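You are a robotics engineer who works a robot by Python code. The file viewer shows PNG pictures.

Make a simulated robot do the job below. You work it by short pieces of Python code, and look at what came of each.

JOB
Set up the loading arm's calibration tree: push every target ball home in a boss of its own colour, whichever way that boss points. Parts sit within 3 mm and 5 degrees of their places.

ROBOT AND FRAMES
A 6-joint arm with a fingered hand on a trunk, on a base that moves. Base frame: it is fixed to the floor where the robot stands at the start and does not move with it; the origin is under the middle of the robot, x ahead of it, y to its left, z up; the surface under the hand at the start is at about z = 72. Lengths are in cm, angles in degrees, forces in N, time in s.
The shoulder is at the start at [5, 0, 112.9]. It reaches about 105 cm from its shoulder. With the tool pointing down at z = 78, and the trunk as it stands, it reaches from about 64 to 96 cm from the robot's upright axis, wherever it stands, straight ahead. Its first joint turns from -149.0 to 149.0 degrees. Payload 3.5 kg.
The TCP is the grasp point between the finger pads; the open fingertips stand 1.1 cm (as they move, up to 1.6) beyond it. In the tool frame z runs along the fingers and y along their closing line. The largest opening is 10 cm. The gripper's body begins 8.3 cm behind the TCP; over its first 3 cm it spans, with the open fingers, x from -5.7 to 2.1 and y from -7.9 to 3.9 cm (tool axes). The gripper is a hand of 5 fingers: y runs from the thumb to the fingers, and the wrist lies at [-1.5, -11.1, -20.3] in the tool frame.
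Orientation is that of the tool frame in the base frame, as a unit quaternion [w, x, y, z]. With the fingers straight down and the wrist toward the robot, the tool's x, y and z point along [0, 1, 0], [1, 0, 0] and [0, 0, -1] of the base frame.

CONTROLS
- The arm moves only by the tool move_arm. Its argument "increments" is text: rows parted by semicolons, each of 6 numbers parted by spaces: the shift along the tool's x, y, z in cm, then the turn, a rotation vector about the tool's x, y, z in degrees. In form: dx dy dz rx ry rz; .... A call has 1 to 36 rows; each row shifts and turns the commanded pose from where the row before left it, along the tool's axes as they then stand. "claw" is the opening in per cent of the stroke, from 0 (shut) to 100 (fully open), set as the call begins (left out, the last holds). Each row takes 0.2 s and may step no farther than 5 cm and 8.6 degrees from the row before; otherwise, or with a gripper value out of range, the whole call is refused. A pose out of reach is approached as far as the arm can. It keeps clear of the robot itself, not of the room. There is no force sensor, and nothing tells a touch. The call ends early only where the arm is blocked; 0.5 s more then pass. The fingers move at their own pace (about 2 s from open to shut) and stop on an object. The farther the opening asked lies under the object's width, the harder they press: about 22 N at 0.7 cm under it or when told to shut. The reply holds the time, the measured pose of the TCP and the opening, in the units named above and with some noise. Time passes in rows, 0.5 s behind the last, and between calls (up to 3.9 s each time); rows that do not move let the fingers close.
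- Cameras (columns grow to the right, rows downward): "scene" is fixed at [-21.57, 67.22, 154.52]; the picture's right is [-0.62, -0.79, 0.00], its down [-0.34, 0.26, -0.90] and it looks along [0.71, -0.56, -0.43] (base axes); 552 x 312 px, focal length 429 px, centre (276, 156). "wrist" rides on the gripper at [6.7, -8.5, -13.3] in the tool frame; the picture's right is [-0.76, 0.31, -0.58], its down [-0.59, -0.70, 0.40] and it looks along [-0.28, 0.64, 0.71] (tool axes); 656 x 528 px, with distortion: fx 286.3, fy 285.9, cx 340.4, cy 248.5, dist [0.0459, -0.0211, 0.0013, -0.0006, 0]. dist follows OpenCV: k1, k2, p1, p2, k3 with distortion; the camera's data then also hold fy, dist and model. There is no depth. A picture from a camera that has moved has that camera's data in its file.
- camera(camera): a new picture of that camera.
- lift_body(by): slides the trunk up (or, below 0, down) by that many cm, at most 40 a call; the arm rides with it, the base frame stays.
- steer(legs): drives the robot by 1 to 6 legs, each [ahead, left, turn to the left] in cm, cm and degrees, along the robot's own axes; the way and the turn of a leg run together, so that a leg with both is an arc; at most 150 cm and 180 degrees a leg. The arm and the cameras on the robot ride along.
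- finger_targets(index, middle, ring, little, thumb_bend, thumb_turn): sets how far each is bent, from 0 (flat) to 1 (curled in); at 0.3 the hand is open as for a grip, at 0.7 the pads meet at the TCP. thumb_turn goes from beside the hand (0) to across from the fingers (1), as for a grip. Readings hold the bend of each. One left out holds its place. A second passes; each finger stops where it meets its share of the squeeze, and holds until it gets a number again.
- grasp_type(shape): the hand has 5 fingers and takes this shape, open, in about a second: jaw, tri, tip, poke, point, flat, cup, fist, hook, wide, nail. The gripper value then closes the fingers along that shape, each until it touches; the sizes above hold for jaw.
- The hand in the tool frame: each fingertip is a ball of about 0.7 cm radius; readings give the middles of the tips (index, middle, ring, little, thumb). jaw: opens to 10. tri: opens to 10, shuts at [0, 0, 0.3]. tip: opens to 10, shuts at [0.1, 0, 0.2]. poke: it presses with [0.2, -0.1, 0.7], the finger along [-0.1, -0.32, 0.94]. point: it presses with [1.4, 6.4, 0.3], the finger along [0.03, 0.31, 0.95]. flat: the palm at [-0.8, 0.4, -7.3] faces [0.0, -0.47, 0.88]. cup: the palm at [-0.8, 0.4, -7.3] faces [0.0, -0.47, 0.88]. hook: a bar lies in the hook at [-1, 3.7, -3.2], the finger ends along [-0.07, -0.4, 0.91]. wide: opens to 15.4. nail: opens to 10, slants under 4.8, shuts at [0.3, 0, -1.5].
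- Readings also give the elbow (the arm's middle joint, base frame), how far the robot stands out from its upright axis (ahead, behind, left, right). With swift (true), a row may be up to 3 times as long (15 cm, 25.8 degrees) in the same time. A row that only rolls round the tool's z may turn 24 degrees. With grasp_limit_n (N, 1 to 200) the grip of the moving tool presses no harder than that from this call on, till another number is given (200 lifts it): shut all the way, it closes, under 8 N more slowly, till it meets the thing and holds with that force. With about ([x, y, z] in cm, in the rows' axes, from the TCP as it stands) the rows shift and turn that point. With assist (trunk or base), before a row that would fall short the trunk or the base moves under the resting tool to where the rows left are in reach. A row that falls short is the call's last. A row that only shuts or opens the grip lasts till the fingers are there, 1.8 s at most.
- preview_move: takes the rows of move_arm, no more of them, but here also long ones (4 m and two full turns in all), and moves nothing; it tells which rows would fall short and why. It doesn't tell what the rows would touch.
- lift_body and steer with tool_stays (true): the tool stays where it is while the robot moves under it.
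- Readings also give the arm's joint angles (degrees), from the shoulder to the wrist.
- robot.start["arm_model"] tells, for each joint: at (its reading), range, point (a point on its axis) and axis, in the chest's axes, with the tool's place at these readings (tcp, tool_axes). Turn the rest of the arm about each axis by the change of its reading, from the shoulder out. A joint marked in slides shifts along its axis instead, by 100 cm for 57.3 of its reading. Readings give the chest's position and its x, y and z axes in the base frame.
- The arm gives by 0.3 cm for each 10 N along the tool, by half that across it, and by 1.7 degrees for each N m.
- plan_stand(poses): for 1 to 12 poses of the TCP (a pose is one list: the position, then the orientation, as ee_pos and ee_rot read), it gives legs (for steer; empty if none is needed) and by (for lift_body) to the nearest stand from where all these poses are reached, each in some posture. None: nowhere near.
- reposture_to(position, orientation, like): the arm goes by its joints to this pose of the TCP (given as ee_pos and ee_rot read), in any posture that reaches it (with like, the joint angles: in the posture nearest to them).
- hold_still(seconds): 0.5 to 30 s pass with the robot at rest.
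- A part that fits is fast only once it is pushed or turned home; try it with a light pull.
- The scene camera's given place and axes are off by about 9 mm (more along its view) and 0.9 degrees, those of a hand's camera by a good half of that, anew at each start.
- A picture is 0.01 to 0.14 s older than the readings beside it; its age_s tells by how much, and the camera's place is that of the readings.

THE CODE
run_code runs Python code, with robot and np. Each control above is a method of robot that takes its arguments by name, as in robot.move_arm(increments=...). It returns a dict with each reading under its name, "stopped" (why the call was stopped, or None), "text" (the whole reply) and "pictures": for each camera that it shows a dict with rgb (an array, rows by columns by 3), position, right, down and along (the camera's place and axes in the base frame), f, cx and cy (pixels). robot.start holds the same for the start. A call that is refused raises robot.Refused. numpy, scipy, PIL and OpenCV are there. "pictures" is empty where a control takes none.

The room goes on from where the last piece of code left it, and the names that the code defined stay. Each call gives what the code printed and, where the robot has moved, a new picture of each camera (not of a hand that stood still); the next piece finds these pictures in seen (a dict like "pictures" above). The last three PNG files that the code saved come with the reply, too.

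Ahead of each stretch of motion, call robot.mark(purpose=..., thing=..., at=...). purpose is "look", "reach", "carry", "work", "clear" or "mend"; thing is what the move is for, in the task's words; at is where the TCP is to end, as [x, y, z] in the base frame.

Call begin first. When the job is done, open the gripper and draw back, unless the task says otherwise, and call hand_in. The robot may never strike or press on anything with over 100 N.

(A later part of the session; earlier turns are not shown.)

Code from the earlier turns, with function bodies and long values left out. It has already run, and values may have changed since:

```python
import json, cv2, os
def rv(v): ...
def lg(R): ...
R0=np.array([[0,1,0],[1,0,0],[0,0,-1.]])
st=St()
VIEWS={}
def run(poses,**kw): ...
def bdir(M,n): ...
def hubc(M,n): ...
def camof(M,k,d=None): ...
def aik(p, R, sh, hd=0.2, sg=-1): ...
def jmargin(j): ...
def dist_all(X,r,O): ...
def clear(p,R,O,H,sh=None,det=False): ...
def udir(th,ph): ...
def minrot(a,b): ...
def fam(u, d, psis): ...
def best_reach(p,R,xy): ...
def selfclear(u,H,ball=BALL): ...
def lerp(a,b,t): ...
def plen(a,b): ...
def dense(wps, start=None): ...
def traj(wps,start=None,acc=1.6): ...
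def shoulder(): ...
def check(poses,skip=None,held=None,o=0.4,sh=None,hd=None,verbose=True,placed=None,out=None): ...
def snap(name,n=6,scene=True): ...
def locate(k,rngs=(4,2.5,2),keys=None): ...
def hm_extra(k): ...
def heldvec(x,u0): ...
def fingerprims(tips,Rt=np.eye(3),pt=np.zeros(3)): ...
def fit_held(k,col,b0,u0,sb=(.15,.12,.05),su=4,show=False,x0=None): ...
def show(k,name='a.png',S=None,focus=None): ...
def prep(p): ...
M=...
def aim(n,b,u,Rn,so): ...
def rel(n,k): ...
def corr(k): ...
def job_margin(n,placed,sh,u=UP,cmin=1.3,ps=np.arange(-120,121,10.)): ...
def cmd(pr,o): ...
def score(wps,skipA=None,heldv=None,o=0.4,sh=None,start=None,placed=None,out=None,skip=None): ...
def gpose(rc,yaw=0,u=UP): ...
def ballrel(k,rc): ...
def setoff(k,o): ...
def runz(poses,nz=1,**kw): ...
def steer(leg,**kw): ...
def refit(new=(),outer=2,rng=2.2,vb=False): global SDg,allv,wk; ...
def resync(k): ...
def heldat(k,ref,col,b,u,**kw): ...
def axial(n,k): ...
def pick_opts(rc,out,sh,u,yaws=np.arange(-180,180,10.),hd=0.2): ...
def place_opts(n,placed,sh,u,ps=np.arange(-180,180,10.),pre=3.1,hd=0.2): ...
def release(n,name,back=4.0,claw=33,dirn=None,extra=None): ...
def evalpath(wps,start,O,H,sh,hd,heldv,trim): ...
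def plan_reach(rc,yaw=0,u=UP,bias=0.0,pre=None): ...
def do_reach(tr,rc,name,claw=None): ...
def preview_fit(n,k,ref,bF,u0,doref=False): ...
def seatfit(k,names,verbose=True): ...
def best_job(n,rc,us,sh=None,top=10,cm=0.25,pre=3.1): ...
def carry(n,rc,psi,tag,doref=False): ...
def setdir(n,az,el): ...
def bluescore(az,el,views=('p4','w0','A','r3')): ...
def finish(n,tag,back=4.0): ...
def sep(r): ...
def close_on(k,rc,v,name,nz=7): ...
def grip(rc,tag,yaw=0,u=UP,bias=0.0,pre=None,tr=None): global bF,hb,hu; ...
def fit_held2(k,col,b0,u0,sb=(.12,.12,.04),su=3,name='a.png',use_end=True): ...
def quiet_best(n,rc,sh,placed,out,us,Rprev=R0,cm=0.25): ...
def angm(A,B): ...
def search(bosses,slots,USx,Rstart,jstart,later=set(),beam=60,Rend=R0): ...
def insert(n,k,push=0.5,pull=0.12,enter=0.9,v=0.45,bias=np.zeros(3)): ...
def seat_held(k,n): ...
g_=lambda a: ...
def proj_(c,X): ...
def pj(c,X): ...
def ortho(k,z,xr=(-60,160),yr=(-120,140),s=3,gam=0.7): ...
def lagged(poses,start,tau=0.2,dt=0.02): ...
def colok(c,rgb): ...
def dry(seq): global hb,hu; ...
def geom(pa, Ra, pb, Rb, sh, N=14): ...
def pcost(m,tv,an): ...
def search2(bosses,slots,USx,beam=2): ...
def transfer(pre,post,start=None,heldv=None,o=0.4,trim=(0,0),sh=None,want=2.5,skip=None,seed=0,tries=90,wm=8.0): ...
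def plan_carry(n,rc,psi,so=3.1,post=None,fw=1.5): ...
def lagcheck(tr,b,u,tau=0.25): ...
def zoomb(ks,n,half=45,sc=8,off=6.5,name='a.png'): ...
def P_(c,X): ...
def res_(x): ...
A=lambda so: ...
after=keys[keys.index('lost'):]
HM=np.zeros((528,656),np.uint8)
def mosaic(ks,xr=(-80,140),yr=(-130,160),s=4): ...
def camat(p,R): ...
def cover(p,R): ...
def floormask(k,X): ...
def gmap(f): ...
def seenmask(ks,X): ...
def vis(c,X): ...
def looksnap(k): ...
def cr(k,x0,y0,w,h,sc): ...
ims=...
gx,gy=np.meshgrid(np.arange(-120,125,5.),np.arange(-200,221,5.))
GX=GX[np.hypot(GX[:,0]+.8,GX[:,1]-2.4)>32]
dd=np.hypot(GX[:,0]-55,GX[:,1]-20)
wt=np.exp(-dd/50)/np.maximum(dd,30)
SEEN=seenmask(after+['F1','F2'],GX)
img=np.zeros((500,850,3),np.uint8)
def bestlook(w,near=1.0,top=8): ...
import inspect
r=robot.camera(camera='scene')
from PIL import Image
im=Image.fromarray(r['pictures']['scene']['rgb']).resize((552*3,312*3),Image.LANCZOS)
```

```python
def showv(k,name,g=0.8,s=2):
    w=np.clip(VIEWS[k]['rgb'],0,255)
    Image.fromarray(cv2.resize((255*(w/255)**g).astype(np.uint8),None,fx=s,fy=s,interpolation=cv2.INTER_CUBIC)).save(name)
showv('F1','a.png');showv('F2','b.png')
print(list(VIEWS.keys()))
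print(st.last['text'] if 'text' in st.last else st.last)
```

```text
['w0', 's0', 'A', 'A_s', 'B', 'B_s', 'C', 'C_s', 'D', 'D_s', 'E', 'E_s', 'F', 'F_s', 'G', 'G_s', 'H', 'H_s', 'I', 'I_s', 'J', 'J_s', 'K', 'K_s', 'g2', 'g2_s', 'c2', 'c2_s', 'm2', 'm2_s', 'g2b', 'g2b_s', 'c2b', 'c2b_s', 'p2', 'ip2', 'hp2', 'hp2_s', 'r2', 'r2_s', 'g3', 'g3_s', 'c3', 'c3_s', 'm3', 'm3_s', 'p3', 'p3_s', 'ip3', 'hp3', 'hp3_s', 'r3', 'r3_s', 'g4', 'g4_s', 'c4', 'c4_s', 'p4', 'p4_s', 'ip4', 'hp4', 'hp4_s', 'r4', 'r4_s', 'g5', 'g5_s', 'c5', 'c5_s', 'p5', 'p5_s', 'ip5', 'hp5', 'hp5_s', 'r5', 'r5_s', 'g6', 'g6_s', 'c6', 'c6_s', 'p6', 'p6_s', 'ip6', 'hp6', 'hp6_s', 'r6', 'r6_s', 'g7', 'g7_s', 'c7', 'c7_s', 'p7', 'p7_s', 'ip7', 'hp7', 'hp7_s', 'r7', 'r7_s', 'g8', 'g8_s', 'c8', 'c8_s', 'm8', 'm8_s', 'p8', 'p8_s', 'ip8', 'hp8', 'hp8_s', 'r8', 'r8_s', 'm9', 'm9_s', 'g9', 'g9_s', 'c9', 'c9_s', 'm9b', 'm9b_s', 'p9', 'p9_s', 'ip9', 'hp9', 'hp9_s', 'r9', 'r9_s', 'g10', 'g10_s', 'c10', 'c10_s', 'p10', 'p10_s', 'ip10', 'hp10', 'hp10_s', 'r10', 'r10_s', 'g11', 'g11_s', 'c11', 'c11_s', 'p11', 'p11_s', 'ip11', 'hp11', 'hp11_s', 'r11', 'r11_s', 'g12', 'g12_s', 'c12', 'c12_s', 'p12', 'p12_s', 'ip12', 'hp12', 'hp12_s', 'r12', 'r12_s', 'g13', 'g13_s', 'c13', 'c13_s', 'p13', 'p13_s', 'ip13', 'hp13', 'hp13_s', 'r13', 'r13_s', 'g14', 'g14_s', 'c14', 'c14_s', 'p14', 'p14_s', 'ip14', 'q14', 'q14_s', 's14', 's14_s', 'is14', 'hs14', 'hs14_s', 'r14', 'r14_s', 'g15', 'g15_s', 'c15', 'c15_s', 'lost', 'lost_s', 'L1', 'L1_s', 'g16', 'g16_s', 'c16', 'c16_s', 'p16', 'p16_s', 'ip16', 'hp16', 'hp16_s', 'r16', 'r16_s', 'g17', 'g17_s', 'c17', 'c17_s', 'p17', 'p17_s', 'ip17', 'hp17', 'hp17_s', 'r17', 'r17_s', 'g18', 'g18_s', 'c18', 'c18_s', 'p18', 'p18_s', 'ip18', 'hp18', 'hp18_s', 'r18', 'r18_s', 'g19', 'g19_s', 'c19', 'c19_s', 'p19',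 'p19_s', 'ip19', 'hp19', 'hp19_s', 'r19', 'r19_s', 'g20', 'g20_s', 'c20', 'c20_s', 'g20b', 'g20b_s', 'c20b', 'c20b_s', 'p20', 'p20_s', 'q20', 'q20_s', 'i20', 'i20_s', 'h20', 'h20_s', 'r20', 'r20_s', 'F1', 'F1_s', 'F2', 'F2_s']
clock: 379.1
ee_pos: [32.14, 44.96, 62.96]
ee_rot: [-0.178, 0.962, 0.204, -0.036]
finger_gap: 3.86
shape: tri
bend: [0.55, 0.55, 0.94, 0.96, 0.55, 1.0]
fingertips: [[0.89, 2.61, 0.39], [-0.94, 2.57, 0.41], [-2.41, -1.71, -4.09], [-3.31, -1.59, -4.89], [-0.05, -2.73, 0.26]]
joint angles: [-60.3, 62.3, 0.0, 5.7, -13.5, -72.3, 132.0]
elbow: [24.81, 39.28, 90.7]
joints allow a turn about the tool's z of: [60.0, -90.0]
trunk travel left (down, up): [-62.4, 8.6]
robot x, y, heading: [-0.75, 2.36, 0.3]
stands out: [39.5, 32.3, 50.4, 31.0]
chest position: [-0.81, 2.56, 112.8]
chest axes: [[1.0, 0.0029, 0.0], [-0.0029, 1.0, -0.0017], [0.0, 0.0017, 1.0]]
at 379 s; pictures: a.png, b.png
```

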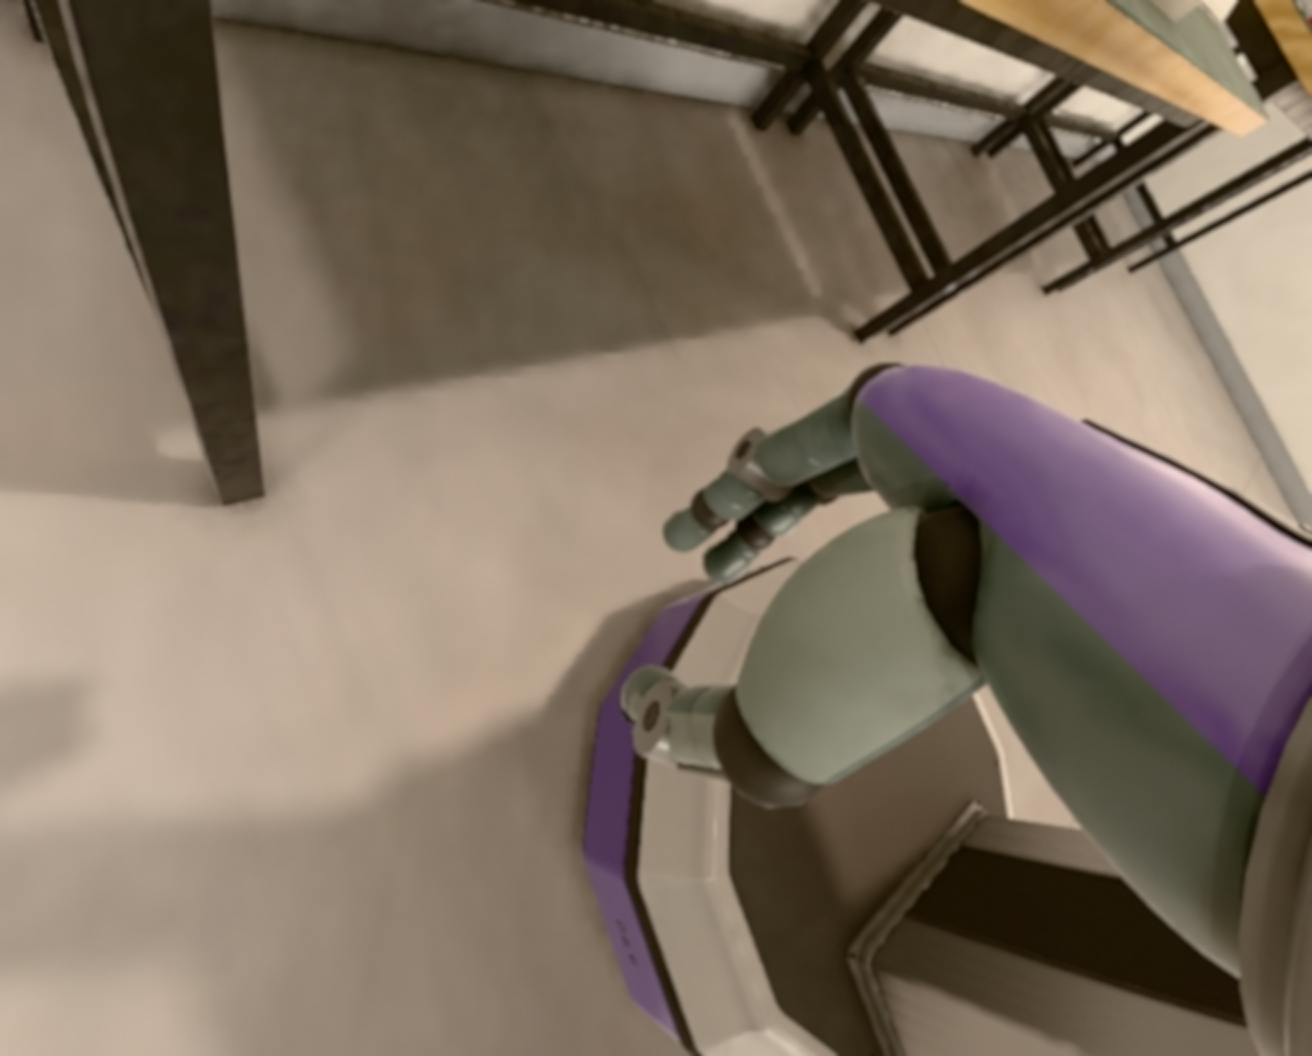

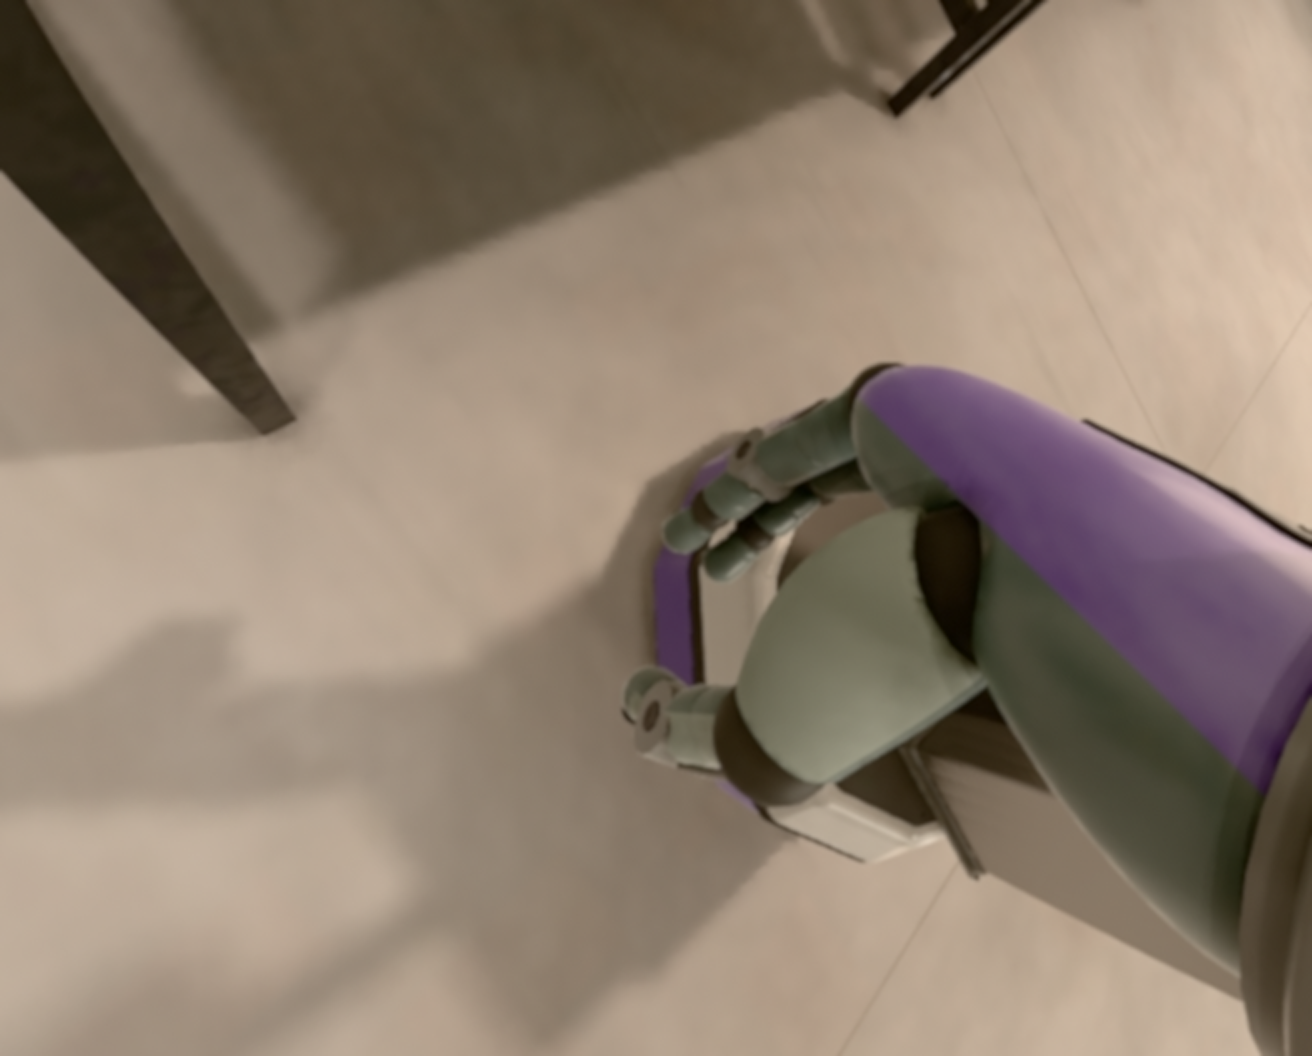

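```python
def img(k,s=1,g=0.85):
    w=np.clip(VIEWS[k]['rgb'],0,255)
    return cv2.resize((255*(w/255)**g).astype(np.uint8),None,fx=s,fy=s,interpolation=cv2.INTER_CUBIC)
Image.fromarray(np.vstack([np.hstack([img('g15',1.3),img('c15',1.3)]),np.hstack([img('lost',1.3),img('L1',1.3)])])).save('a.png')
Image.fromarray(np.vstack([np.hstack([img('g15_s',1.7),img('c15_s',1.7)]),np.hstack([img('lost_s',1.7),img('L1_s',1.7)])])).save('b.png')
print(VIEWS['lost'].keys())
for k in ['g15','c15','lost','L1']:
    print(k,{a:(np.round(b,2) if isinstance(b,np.ndarray) and b.size<20 else None) for a,b in VIEWS[k].items() if a!='rgb'})
```

```text
dict_keys(['position', 'right', 'down', 'along', 'f', 'cx', 'cy', 'fy', 'dist', 'model', 'age_s', 'rgb', 'ee', 'eR', 'cp', 'cR', 'tips', 'j', 'chest', 'state'])
g15 {'position': array([53.73, 30.21, 92.72]), 'right': array([ 0.55, -0.54,  0.64]), 'down': array([-0.57, -0.8 , -0.2 ]), 'along': array([ 0.62, -0.25, -0.75]), 'f': None, 'cx': None, 'cy': None, 'fy': None, 'dist': array([ 0.05, -0.02,  0.  , -0.  ,  0.  ]), 'model': None, 'age_s': None, 'ee': array([62.31, 23.31, 79.52]), 'eR': array([[-0.26,  0.96, -0.1 ],
       [ 0.95,  0.23, -0.19],
       [-0.15, -0.15, -0.98]]), 'cp': array([62.15, 23.32, 79.45]), 'cR': array([[-0.25,  0.96, -0.11],
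       [ 0.96,  0.23, -0.18],
       [-0.15, -0.15, -0.98]]), 'tips': array([[ 0.85,  2.27,  0.42],
       [-0.78,  2.28,  0.32],
       [-2.31, -1.73, -3.94],
       [-3.29, -1.62, -4.97],
       [ 0.01, -2.5 ,  0.33]]), 'j': array([-22.1,  77.9,   0. ,   4.1, -14.5, -51. ,  11.6]), 'chest': array([ -0.73,   2.66, 113.03]), 'state': None, 'img': None, 'gam': None}
c15 {'position': array([53.72, 30.21, 92.71]), 'right': array([ 0.55, -0.54,  0.64]), 'down': array([-0.57, -0.8 , -0.2 ]), 'along': array([ 0.62, -0.25, -0.75]), 'f': None, 'cx': None, 'cy': None, 'fy': None, 'dist': array([ 0.05, -0.02,  0.  , -0.  ,  0.  ]), 'model': None, 'age_s': None, 'ee': array([62.3 , 23.31, 79.52]), 'eR': array([[-0.26,  0.96, -0.1 ],
       [ 0.95,  0.23, -0.19],
       [-0.15, -0.15, -0.98]]), 'cp': array([62.17, 23.25, 79.41]), 'cR': array([[-0.25,  0.96, -0.11],
       [ 0.96,  0.23, -0.18],
       [-0.15, -0.15, -0.98]]), 'tips': array([[ 0.89,  1.27,  0.45],
       [-0.76,  1.47,  0.39],
       [-2.24, -1.92, -5.31],
       [-3.23, -1.78, -6.24],
       [-0.01, -1.8 ,  0.21]]), 'j': array([-22.1,  77.8,   0. ,   4.1, -14.5, -51. ,  11.6]), 'chest': array([ -0.73,   2.66, 113.03]), 'state': None, 'img': None, 'gam': None, 'held': None, 'extra': None, 'heldS': None}
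lost {'position': array([72.8 , 22.8 , 90.99]), 'right': array([-0.93, -0.28,  0.25]), 'down': array([ 0.05, -0.75, -0.66]), 'along': array([ 0.37, -0.6 ,  0.71]), 'f': None, 'cx': None, 'cy': None, 'fy': None, 'dist': array([ 0.05, -0.02,  0.  , -0.  ,  0.  ]), 'model': None, 'age_s': None, 'ee': array([ 79.36,  10.37, 100.72]), 'eR': array([[ 0.57, -0.08,  0.82],
       [ 0.82,  0.06, -0.56],
       [ 0.  ,  1.  ,  0.1 ]]), 'cp': array([ 79.24,  10.35, 100.64]), 'cR': array([[ 0.57, -0.08,  0.82],
       [ 0.82,  0.05, -0.57],
       [ 0.  ,  1.  ,  0.1 ]]), 'tips': array([[ 0.59,  0.2 ,  0.06],
       [-0.99,  0.18,  0.22],
       [-2.22, -1.86, -4.65],
       [-3.19, -1.64, -5.53],
       [-0.22, -0.35,  0.1 ]]), 'j': array([ -16.3,   67.6,    0. ,   10.3, -144.6,  -80.3,  133.3]), 'chest': array([ -0.83,   2.68, 112.83]), 'state': None}
L1 {'position': array([ 61.86,  29.19, 108.89]), 'right': array([-0.22, -0.79,  0.57]), 'down': array([-0.91, -0.04, -0.4 ]), 'along': array([ 0.34, -0.62, -0.71]), 'f': None, 'cx': None, 'cy': None, 'fy': None, 'dist': array([ 0.05, -0.02,  0.  , -0.  ,  0.  ]), 'model': None, 'age_s': None, 'ee': array([64.56, 18.59, 95.69]), 'eR': array([[ 0.61,  0.79,  0.  ],
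       [ 0.79, -0.61, -0.  ],
       [ 0.  ,  0.  , -1.  ]]), 'cp': array([64.52, 18.64, 95.53]), 'cR': array([[ 0.61,  0.79, -0.  ],
       [ 0.79, -0.61, -0.  ],
       [-0.  ,  0.  , -1.  ]]), 'tips': array([[ 0.93,  2.38,  0.2 ],
       [-0.9 ,  2.28,  0.4 ],
       [-2.36, -1.72, -4.1 ],
       [-3.36, -1.54, -4.88],
       [-0.02, -2.39,  0.32]]), 'j': array([-22.9,  93.2,   0. ,   4. , -33. , -75.2,  64.2]), 'chest': array([ -0.85,   2.69, 112.83]), 'state': None, 'img': None, 'gam': None}
at 379 s; pictures: a.png, b.png
```

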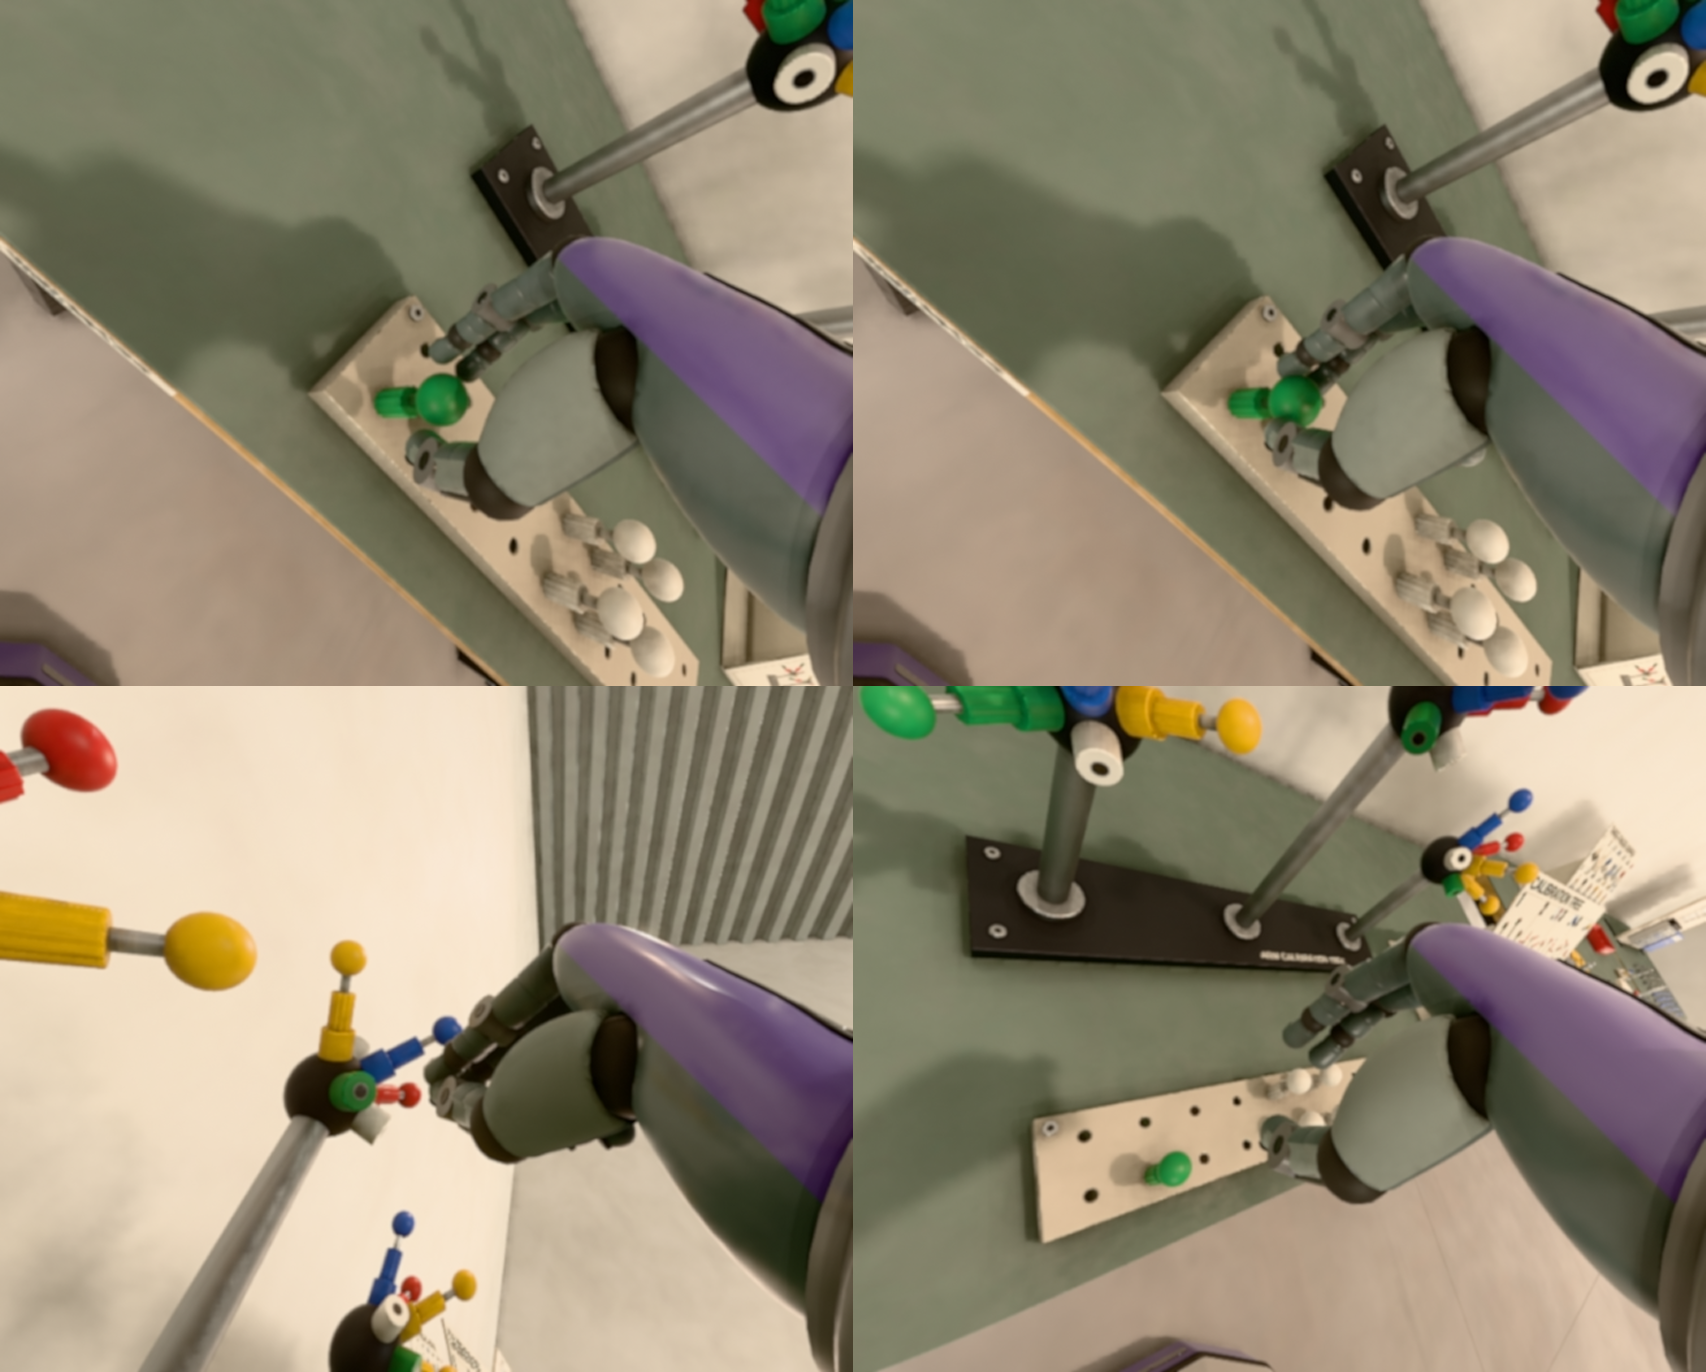

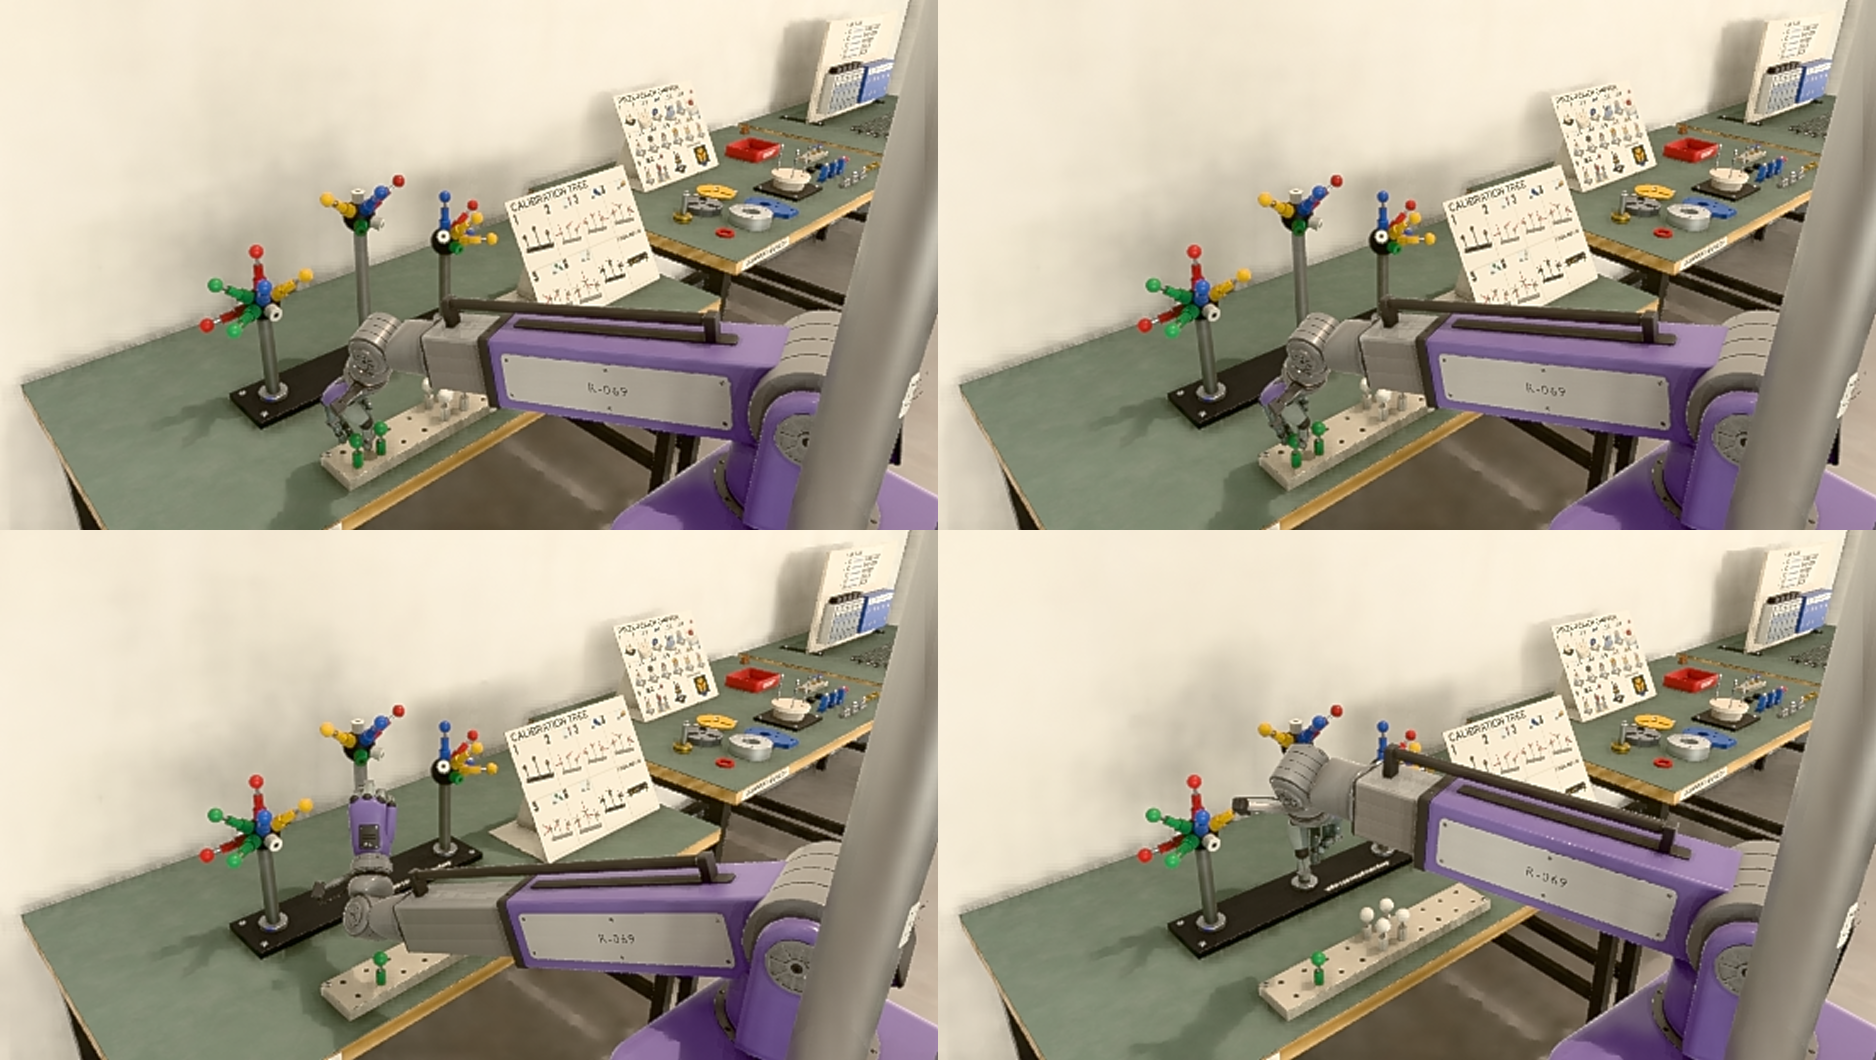

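```python
S=seenmask(after+['F1','F2'],GX)
print(GX.min(0),GX.max(0),GX.shape,S.mean())
d=np.linalg.norm(GX[:,:2]-[68,20],axis=1)
w=(~S)*np.exp(-d/60)
# drop the floor under the base
w*= np.linalg.norm(GX[:,:2]-[-0.8,2.4],axis=1)>31
sh=shoulder();res=[]
for x in (16,24,32,40):
  for y in (55,64,73,82):
    for z in (60,70,80):
      for yaw in range(-60,101,20):
        for pitch in (0,20,40):
            R=rv([0,0,yaw])@rv([0,pitch,0])@R0;p=np.array([x,y,z],float)
            m=jmargin(aik(p[None],R[None],sh))[0]
            if m>8:
                g=(w*vis(camat(p,R),GX)).sum()/w.sum();L=np.linalg.norm(p-st.p)+0.5*np.linalg.norm(lg(st.R.T@R));res.append((g-L/600,g,L,*p,yaw,pitch,m))
res=np.array(sorted(res,reverse=True));np.set_printoptions(suppress=True,linewidth=200);print(res[:12].round(2))
import matplotlib
```

```text
[-120. -200.    1.] [120. 220.   1.] (4035, 3) 0.516728624535316
[[  0.48   0.56  43.68  40.    73.    80.   -60.    40.    15.44]
 [  0.44   0.52  49.77  40.    73.    80.   -40.    40.    11.6 ]
 [  0.44   0.51  42.71  32.    73.    80.   -60.    40.    26.05]
 [  0.43   0.49  36.68  40.    64.    80.   -60.    40.    34.87]
 [  0.42   0.51  48.81  32.    73.    80.   -40.    40.    22.53]
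 [  0.42   0.48  35.45  32.    64.    80.   -60.    40.    35.67]
 [  0.41   0.48  39.91  40.    73.    70.   -60.    40.     9.55]
 [  0.39   0.47  43.68  24.    73.    80.   -60.    40.    34.43]
 [  0.39   0.47  49.77  24.    73.    80.   -40.    40.    31.29]
 [  0.39   0.44  31.73  40.    64.    70.   -60.    40.    31.81]
 [  0.38   0.48  57.54  32.    73.    80.   -20.    40.    18.02]
 [  0.38   0.47  51.46  24.    82.    80.   -60.    40.     8.8 ]]
Traceback (most recent call last):
  File "code160", line 18, in <module>
    import matplotlib
ModuleNotFoundError: No module named 'matplotlib'
at 379 s; pictures: none, as the robot has not moved
```

```python
def covmap(cands):
    ims=[]
    for p,yaw,pitch in cands:
        R=rv([0,0,yaw])@rv([0,pitch,0])@R0;V=vis(camat(np.array(p,float),R),GX)
        im=np.full((500,860,3),255,np.uint8)
        for X,s,v in zip(GX,S,V):
            c=(170,170,170) if s else ((0,180,0) if v else (220,40,40))
            cv2.circle(im,(int(450-2*X[1]),int(250-2*X[0])),4,c,-1)
        cv2.rectangle(im,(450-124,250-246),(450+152,250-106),(0,0,0),1);cv2.circle(im,(445,252),62,(0,0,255),1)
        cv2.putText(im,str((p,yaw,pitch)),(10,490),0,0.7,(0,0,0),2);ims.append(im)
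    return ims
ims=covmap([((32,73,80),-60,40),((32,73,80),-30,40),((28,73,71),-10,20),((32,70,80),-20,20)])
Image.fromarray(np.vstack([np.hstack(ims[:2]),np.hstack(ims[2:])])).save('a.png')
```

```text
at 379 s; pictures: a.png
```

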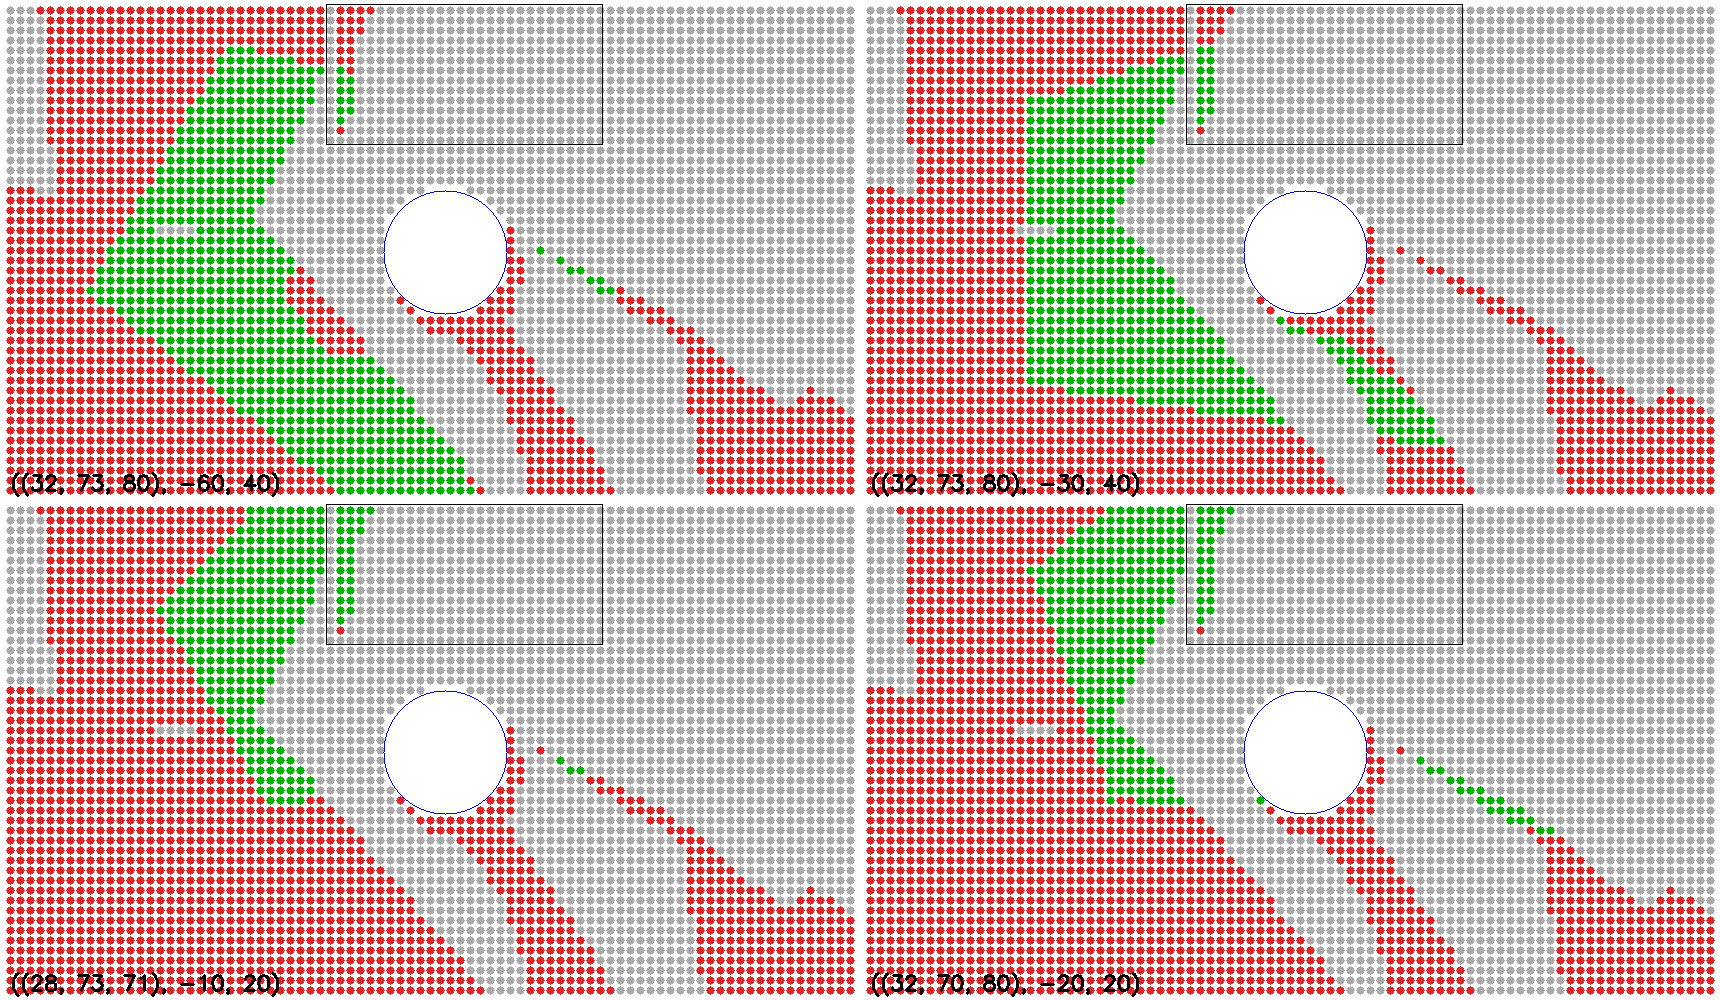

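```python
p1=np.array([32,72,80.]);R1=rv([0,0,-12])@rv([0,22,0])@R0
P=traj([(p1,R1,4.4,0)])
print(len(P));print(check(P))
print(jmargin(aik(np.array([p for p,R in P]),np.array([R for p,R in P]),shoulder())).round(0))
```

```text
10
rows 10 clear [47.53 76.09 13.91] @ [0 0 0] held 9.0 @ 0 jm 22.9 @ 9 dj [2. 3. 0. 1. 0. 2. 6.] end [-70.  82.   0.  15. -15. -81.  84.]
(np.float64(13.908590316772461), np.float64(9.0), np.float64(22.88971166166609))
[25. 27. 30. 33. 36. 36. 35. 30. 25. 23.]
at 379 s; pictures: none, as the robot has not moved
```

```python
robot.mark(purpose='look',thing='dropped green target ball',at=[float(v) for v in p1])
r=run(P);print(r['stopped'],r['ee_pos'])
looksnap('F3')
```

```text
t 381.5 pos [32.07, 72.05, 79.99] err [ 0.07  0.05 -0.01] rot err [-0.32 -0.39  0.06] gap 3.86 j [-69.9, 82.4, 0.0, 14.7, -15.3, -80.8, 84.2] chest [-0.89, 2.79, 112.78] STOP: None
None [32.07, 72.05, 79.99]
[]
at 381 s; pictures: scene, wrist, a.png
```

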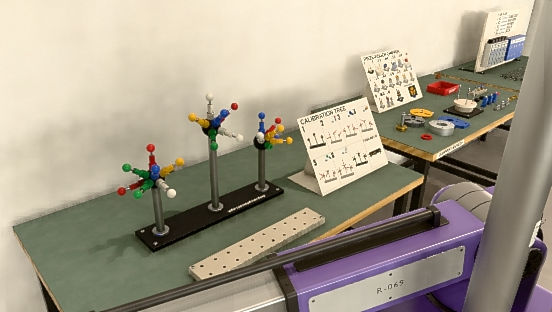

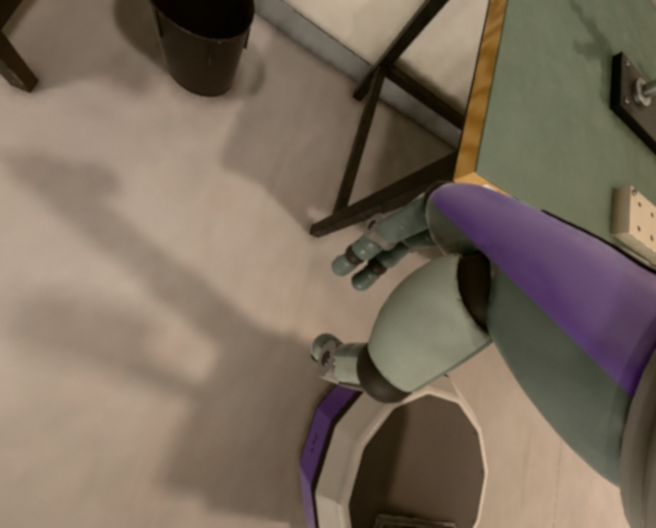

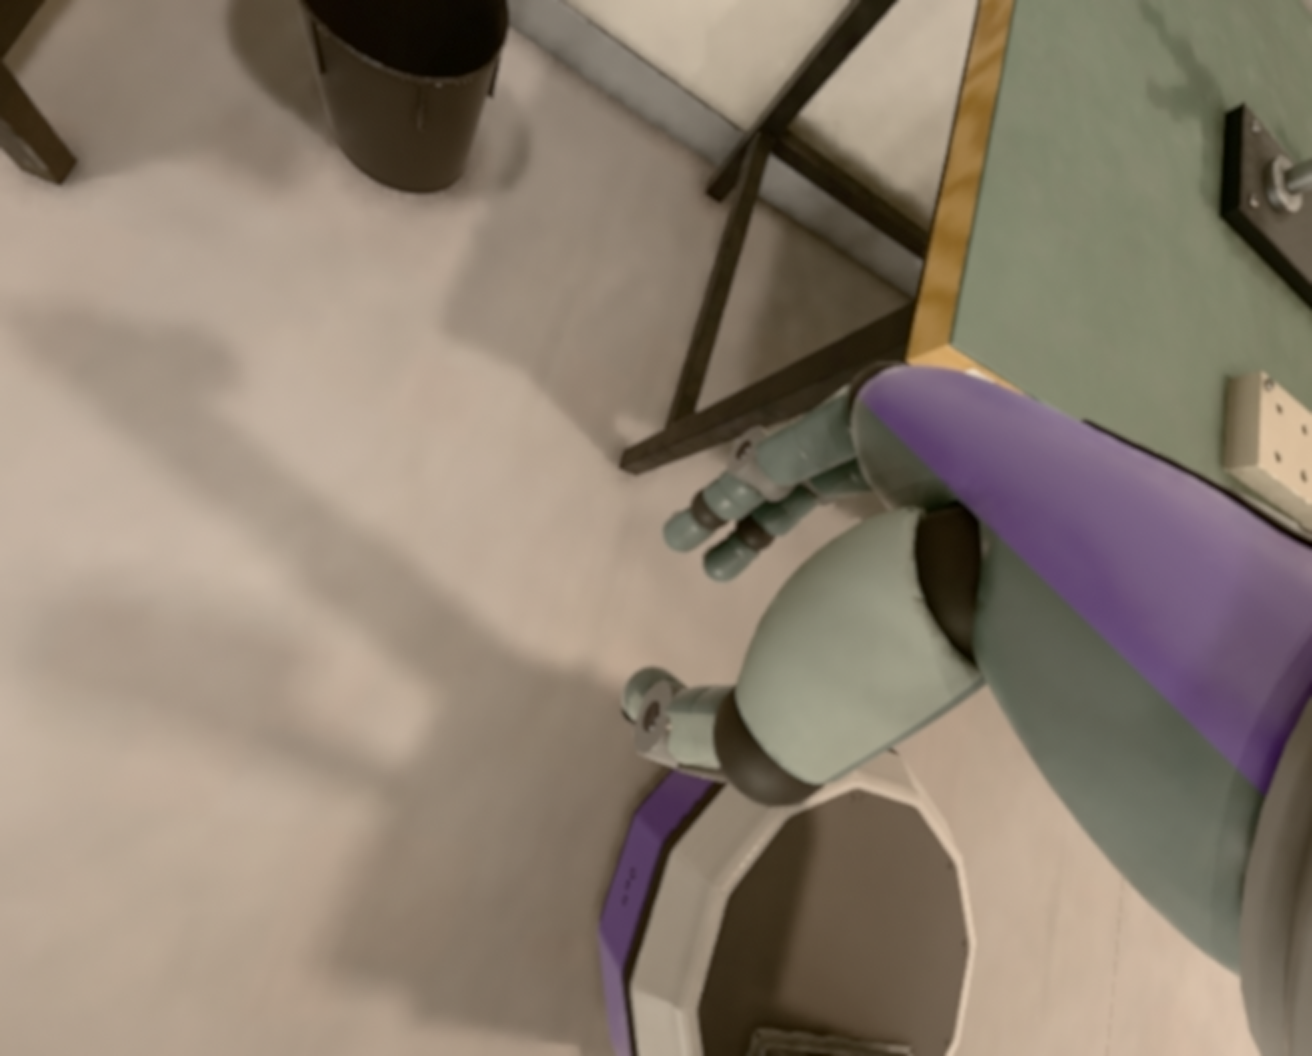

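```python
print(after)
X=np.array([[80,-40,73.]])
tiles=[]
for k in after+['F1','F2','F3']:
    if k.endswith('_s'): continue
    c=camof(M,k);u,v=pj(c,X)
    if 10<u[0]<646 and 10<v[0]<518 and HM[int(v[0]),int(u[0])]==0:
        im=img(k,1);x0=int(np.clip(u[0]-90,0,656-180));y0=int(np.clip(v[0]-90,0,528-180))
        t=cv2.resize(im[y0:y0+180,x0:x0+180],None,fx=2.4,fy=2.4,interpolation=cv2.INTER_CUBIC);cv2.putText(t,k+str(c['position'].round(0)),(5,20),0,0.6,(255,0,255),2);tiles.append(t)
print(len(tiles))
while len(tiles)%4: tiles.append(np.zeros_like(tiles[0]))
Image.fromarray(np.vstack([np.hstack(tiles[i:i+4]) for i in range(0,min(len(tiles),16),4)])).save('a.png')
```

```text
['lost', 'L1', 'g16', 'c16', 'p16', 'ip16', 'hp16', 'r16', 'g17', 'c17', 'p17', 'ip17', 'hp17', 'r17', 'g18', 'c18', 'p18', 'ip18', 'hp18', 'r18', 'g19', 'c19', 'p19', 'ip19', 'hp19', 'r19', 'g20', 'c20', 'g20b', 'c20b', 'p20', 'q20', 'i20', 'h20', 'r20']
12
at 381 s; pictures: a.png
```

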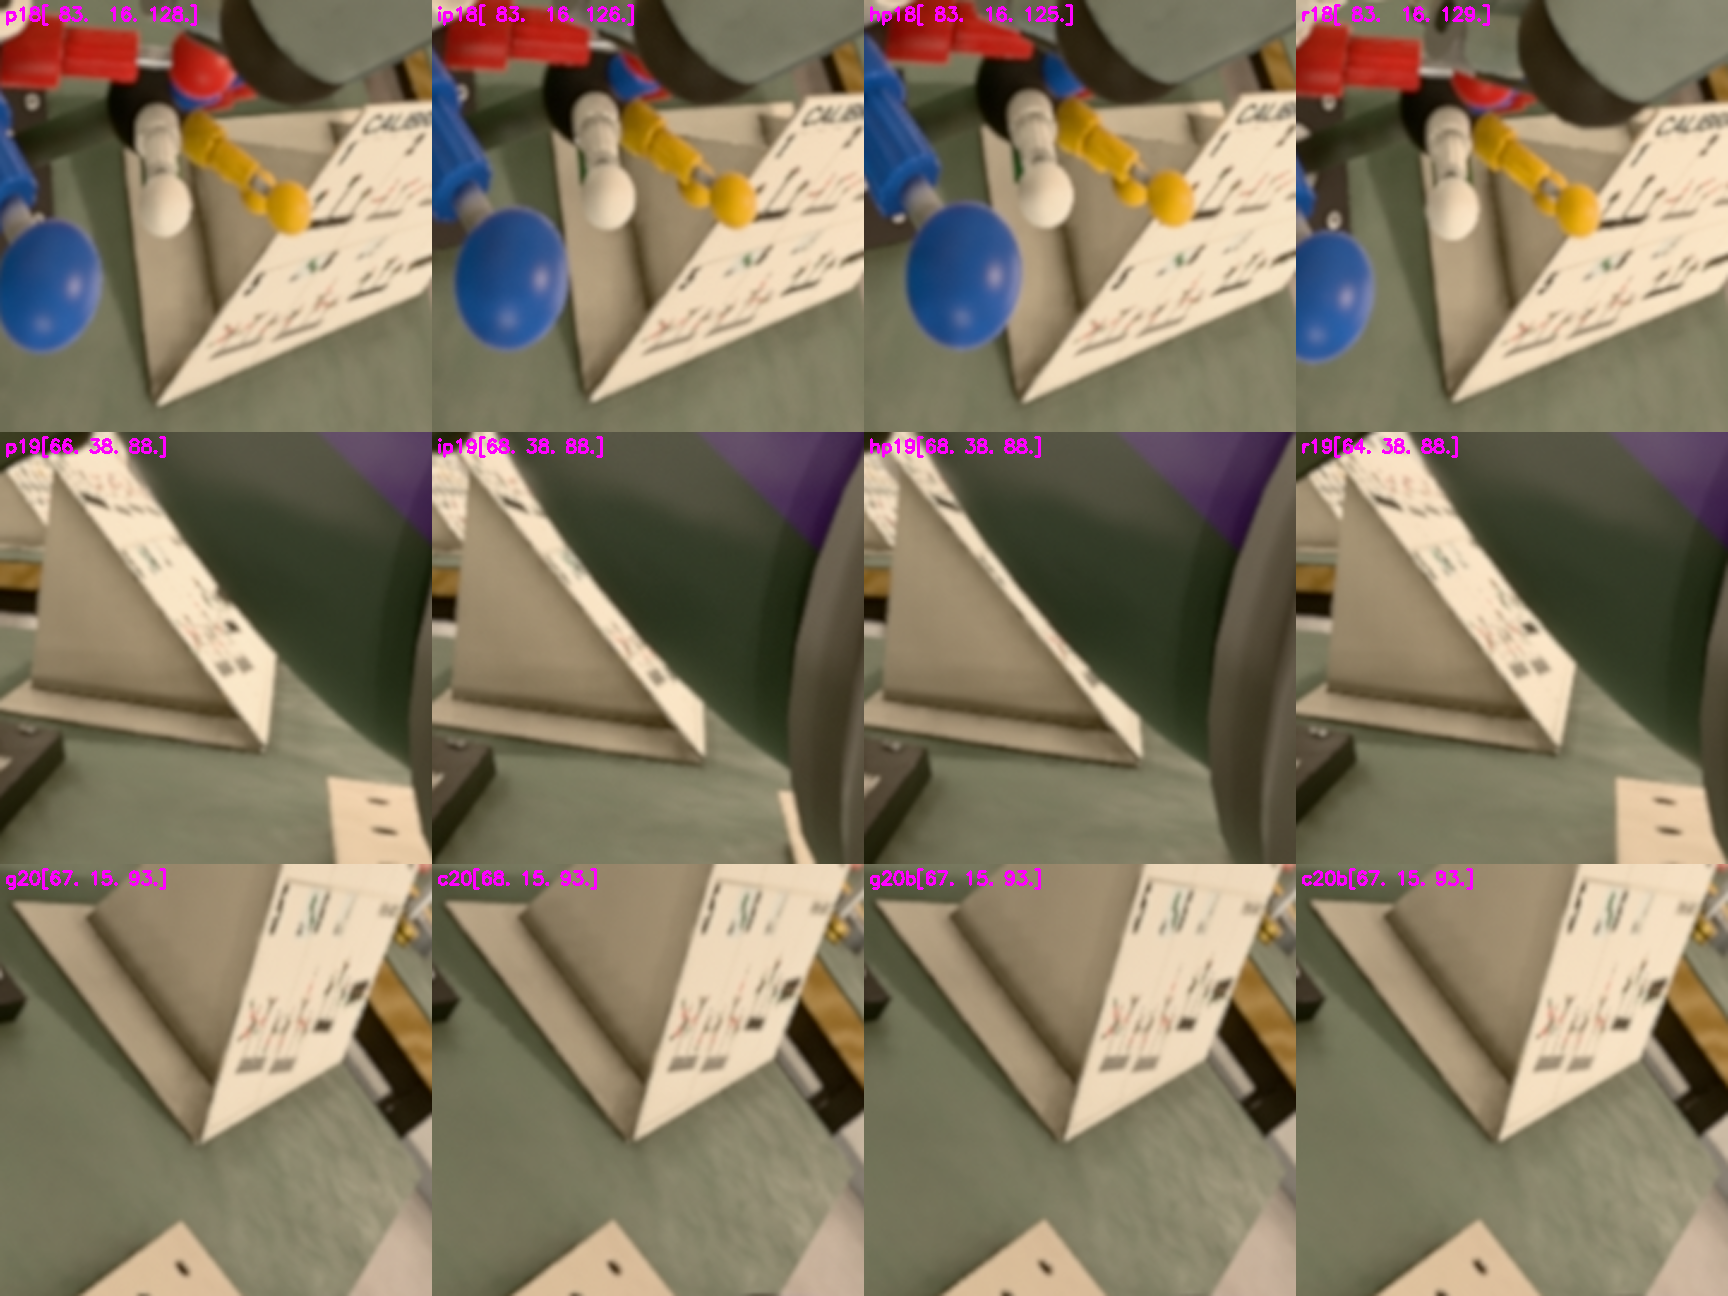

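```python
S=seenmask(after+['F1','F2','F3'],GX)
d=np.linalg.norm(GX[:,:2]-[68,20],axis=1)
w=(~S)*np.exp(-d/80)
sh=shoulder();res=[]
for x in (0,8,16,24,32):
  for y in (64,72,80):
    for z in (80,90,100):
      for yaw in range(-80,61,20):
        for pitch in (20,35,50,65):
            R=rv([0,0,yaw])@rv([0,pitch,0])@R0;p=np.array([x,y,z],float)
            m=jmargin(aik(p[None],R[None],sh))[0]
            if m>8:
                g=(w*vis(camat(p,R),GX)).sum()/w.sum();L=np.linalg.norm(p-st.p)+0.5*np.linalg.norm(lg(st.R.T@R));res.append((g-L/500,g,L,*p,yaw,pitch,m))
res=np.array(sorted(res,reverse=True));print(res[:12].round(2))
ims=covmap([(tuple(r[3:6]),r[6],r[7]) for r in res[[0,1,3,6]]])
Image.fromarray(np.vstack([np.hstack(ims[:2]),np.hstack(ims[2:])])).save('a.png')
```

```text
[[  0.5    0.57  37.53  24.    80.   100.   -20.    50.     8.5 ]
 [  0.49   0.55  29.65  24.    80.    90.   -20.    50.     9.96]
 [  0.49   0.55  32.51  32.    80.    90.   -40.    50.     9.09]
 [  0.49   0.55  34.55  32.    72.   100.   -20.    50.    16.47]
 [  0.48   0.56  39.7   32.    72.   100.   -40.    50.    20.79]
 [  0.48   0.54  29.7   32.    72.    90.   -40.    50.    28.63]
 [  0.48   0.52  21.85  32.    72.    80.   -20.    65.    15.  ]
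 [  0.48   0.55  36.09  24.    72.   100.   -20.    50.    17.44]
 [  0.47   0.56  41.38  16.    80.   100.   -20.    50.    15.76]
 [  0.47   0.52  24.55  32.    72.    90.   -20.    50.    21.84]
 [  0.47   0.52  27.36  24.    72.    90.   -20.    50.    25.33]
 [  0.47   0.54  35.04  16.    80.    90.   -20.    50.    17.26]]
at 381 s; pictures: a.png
```

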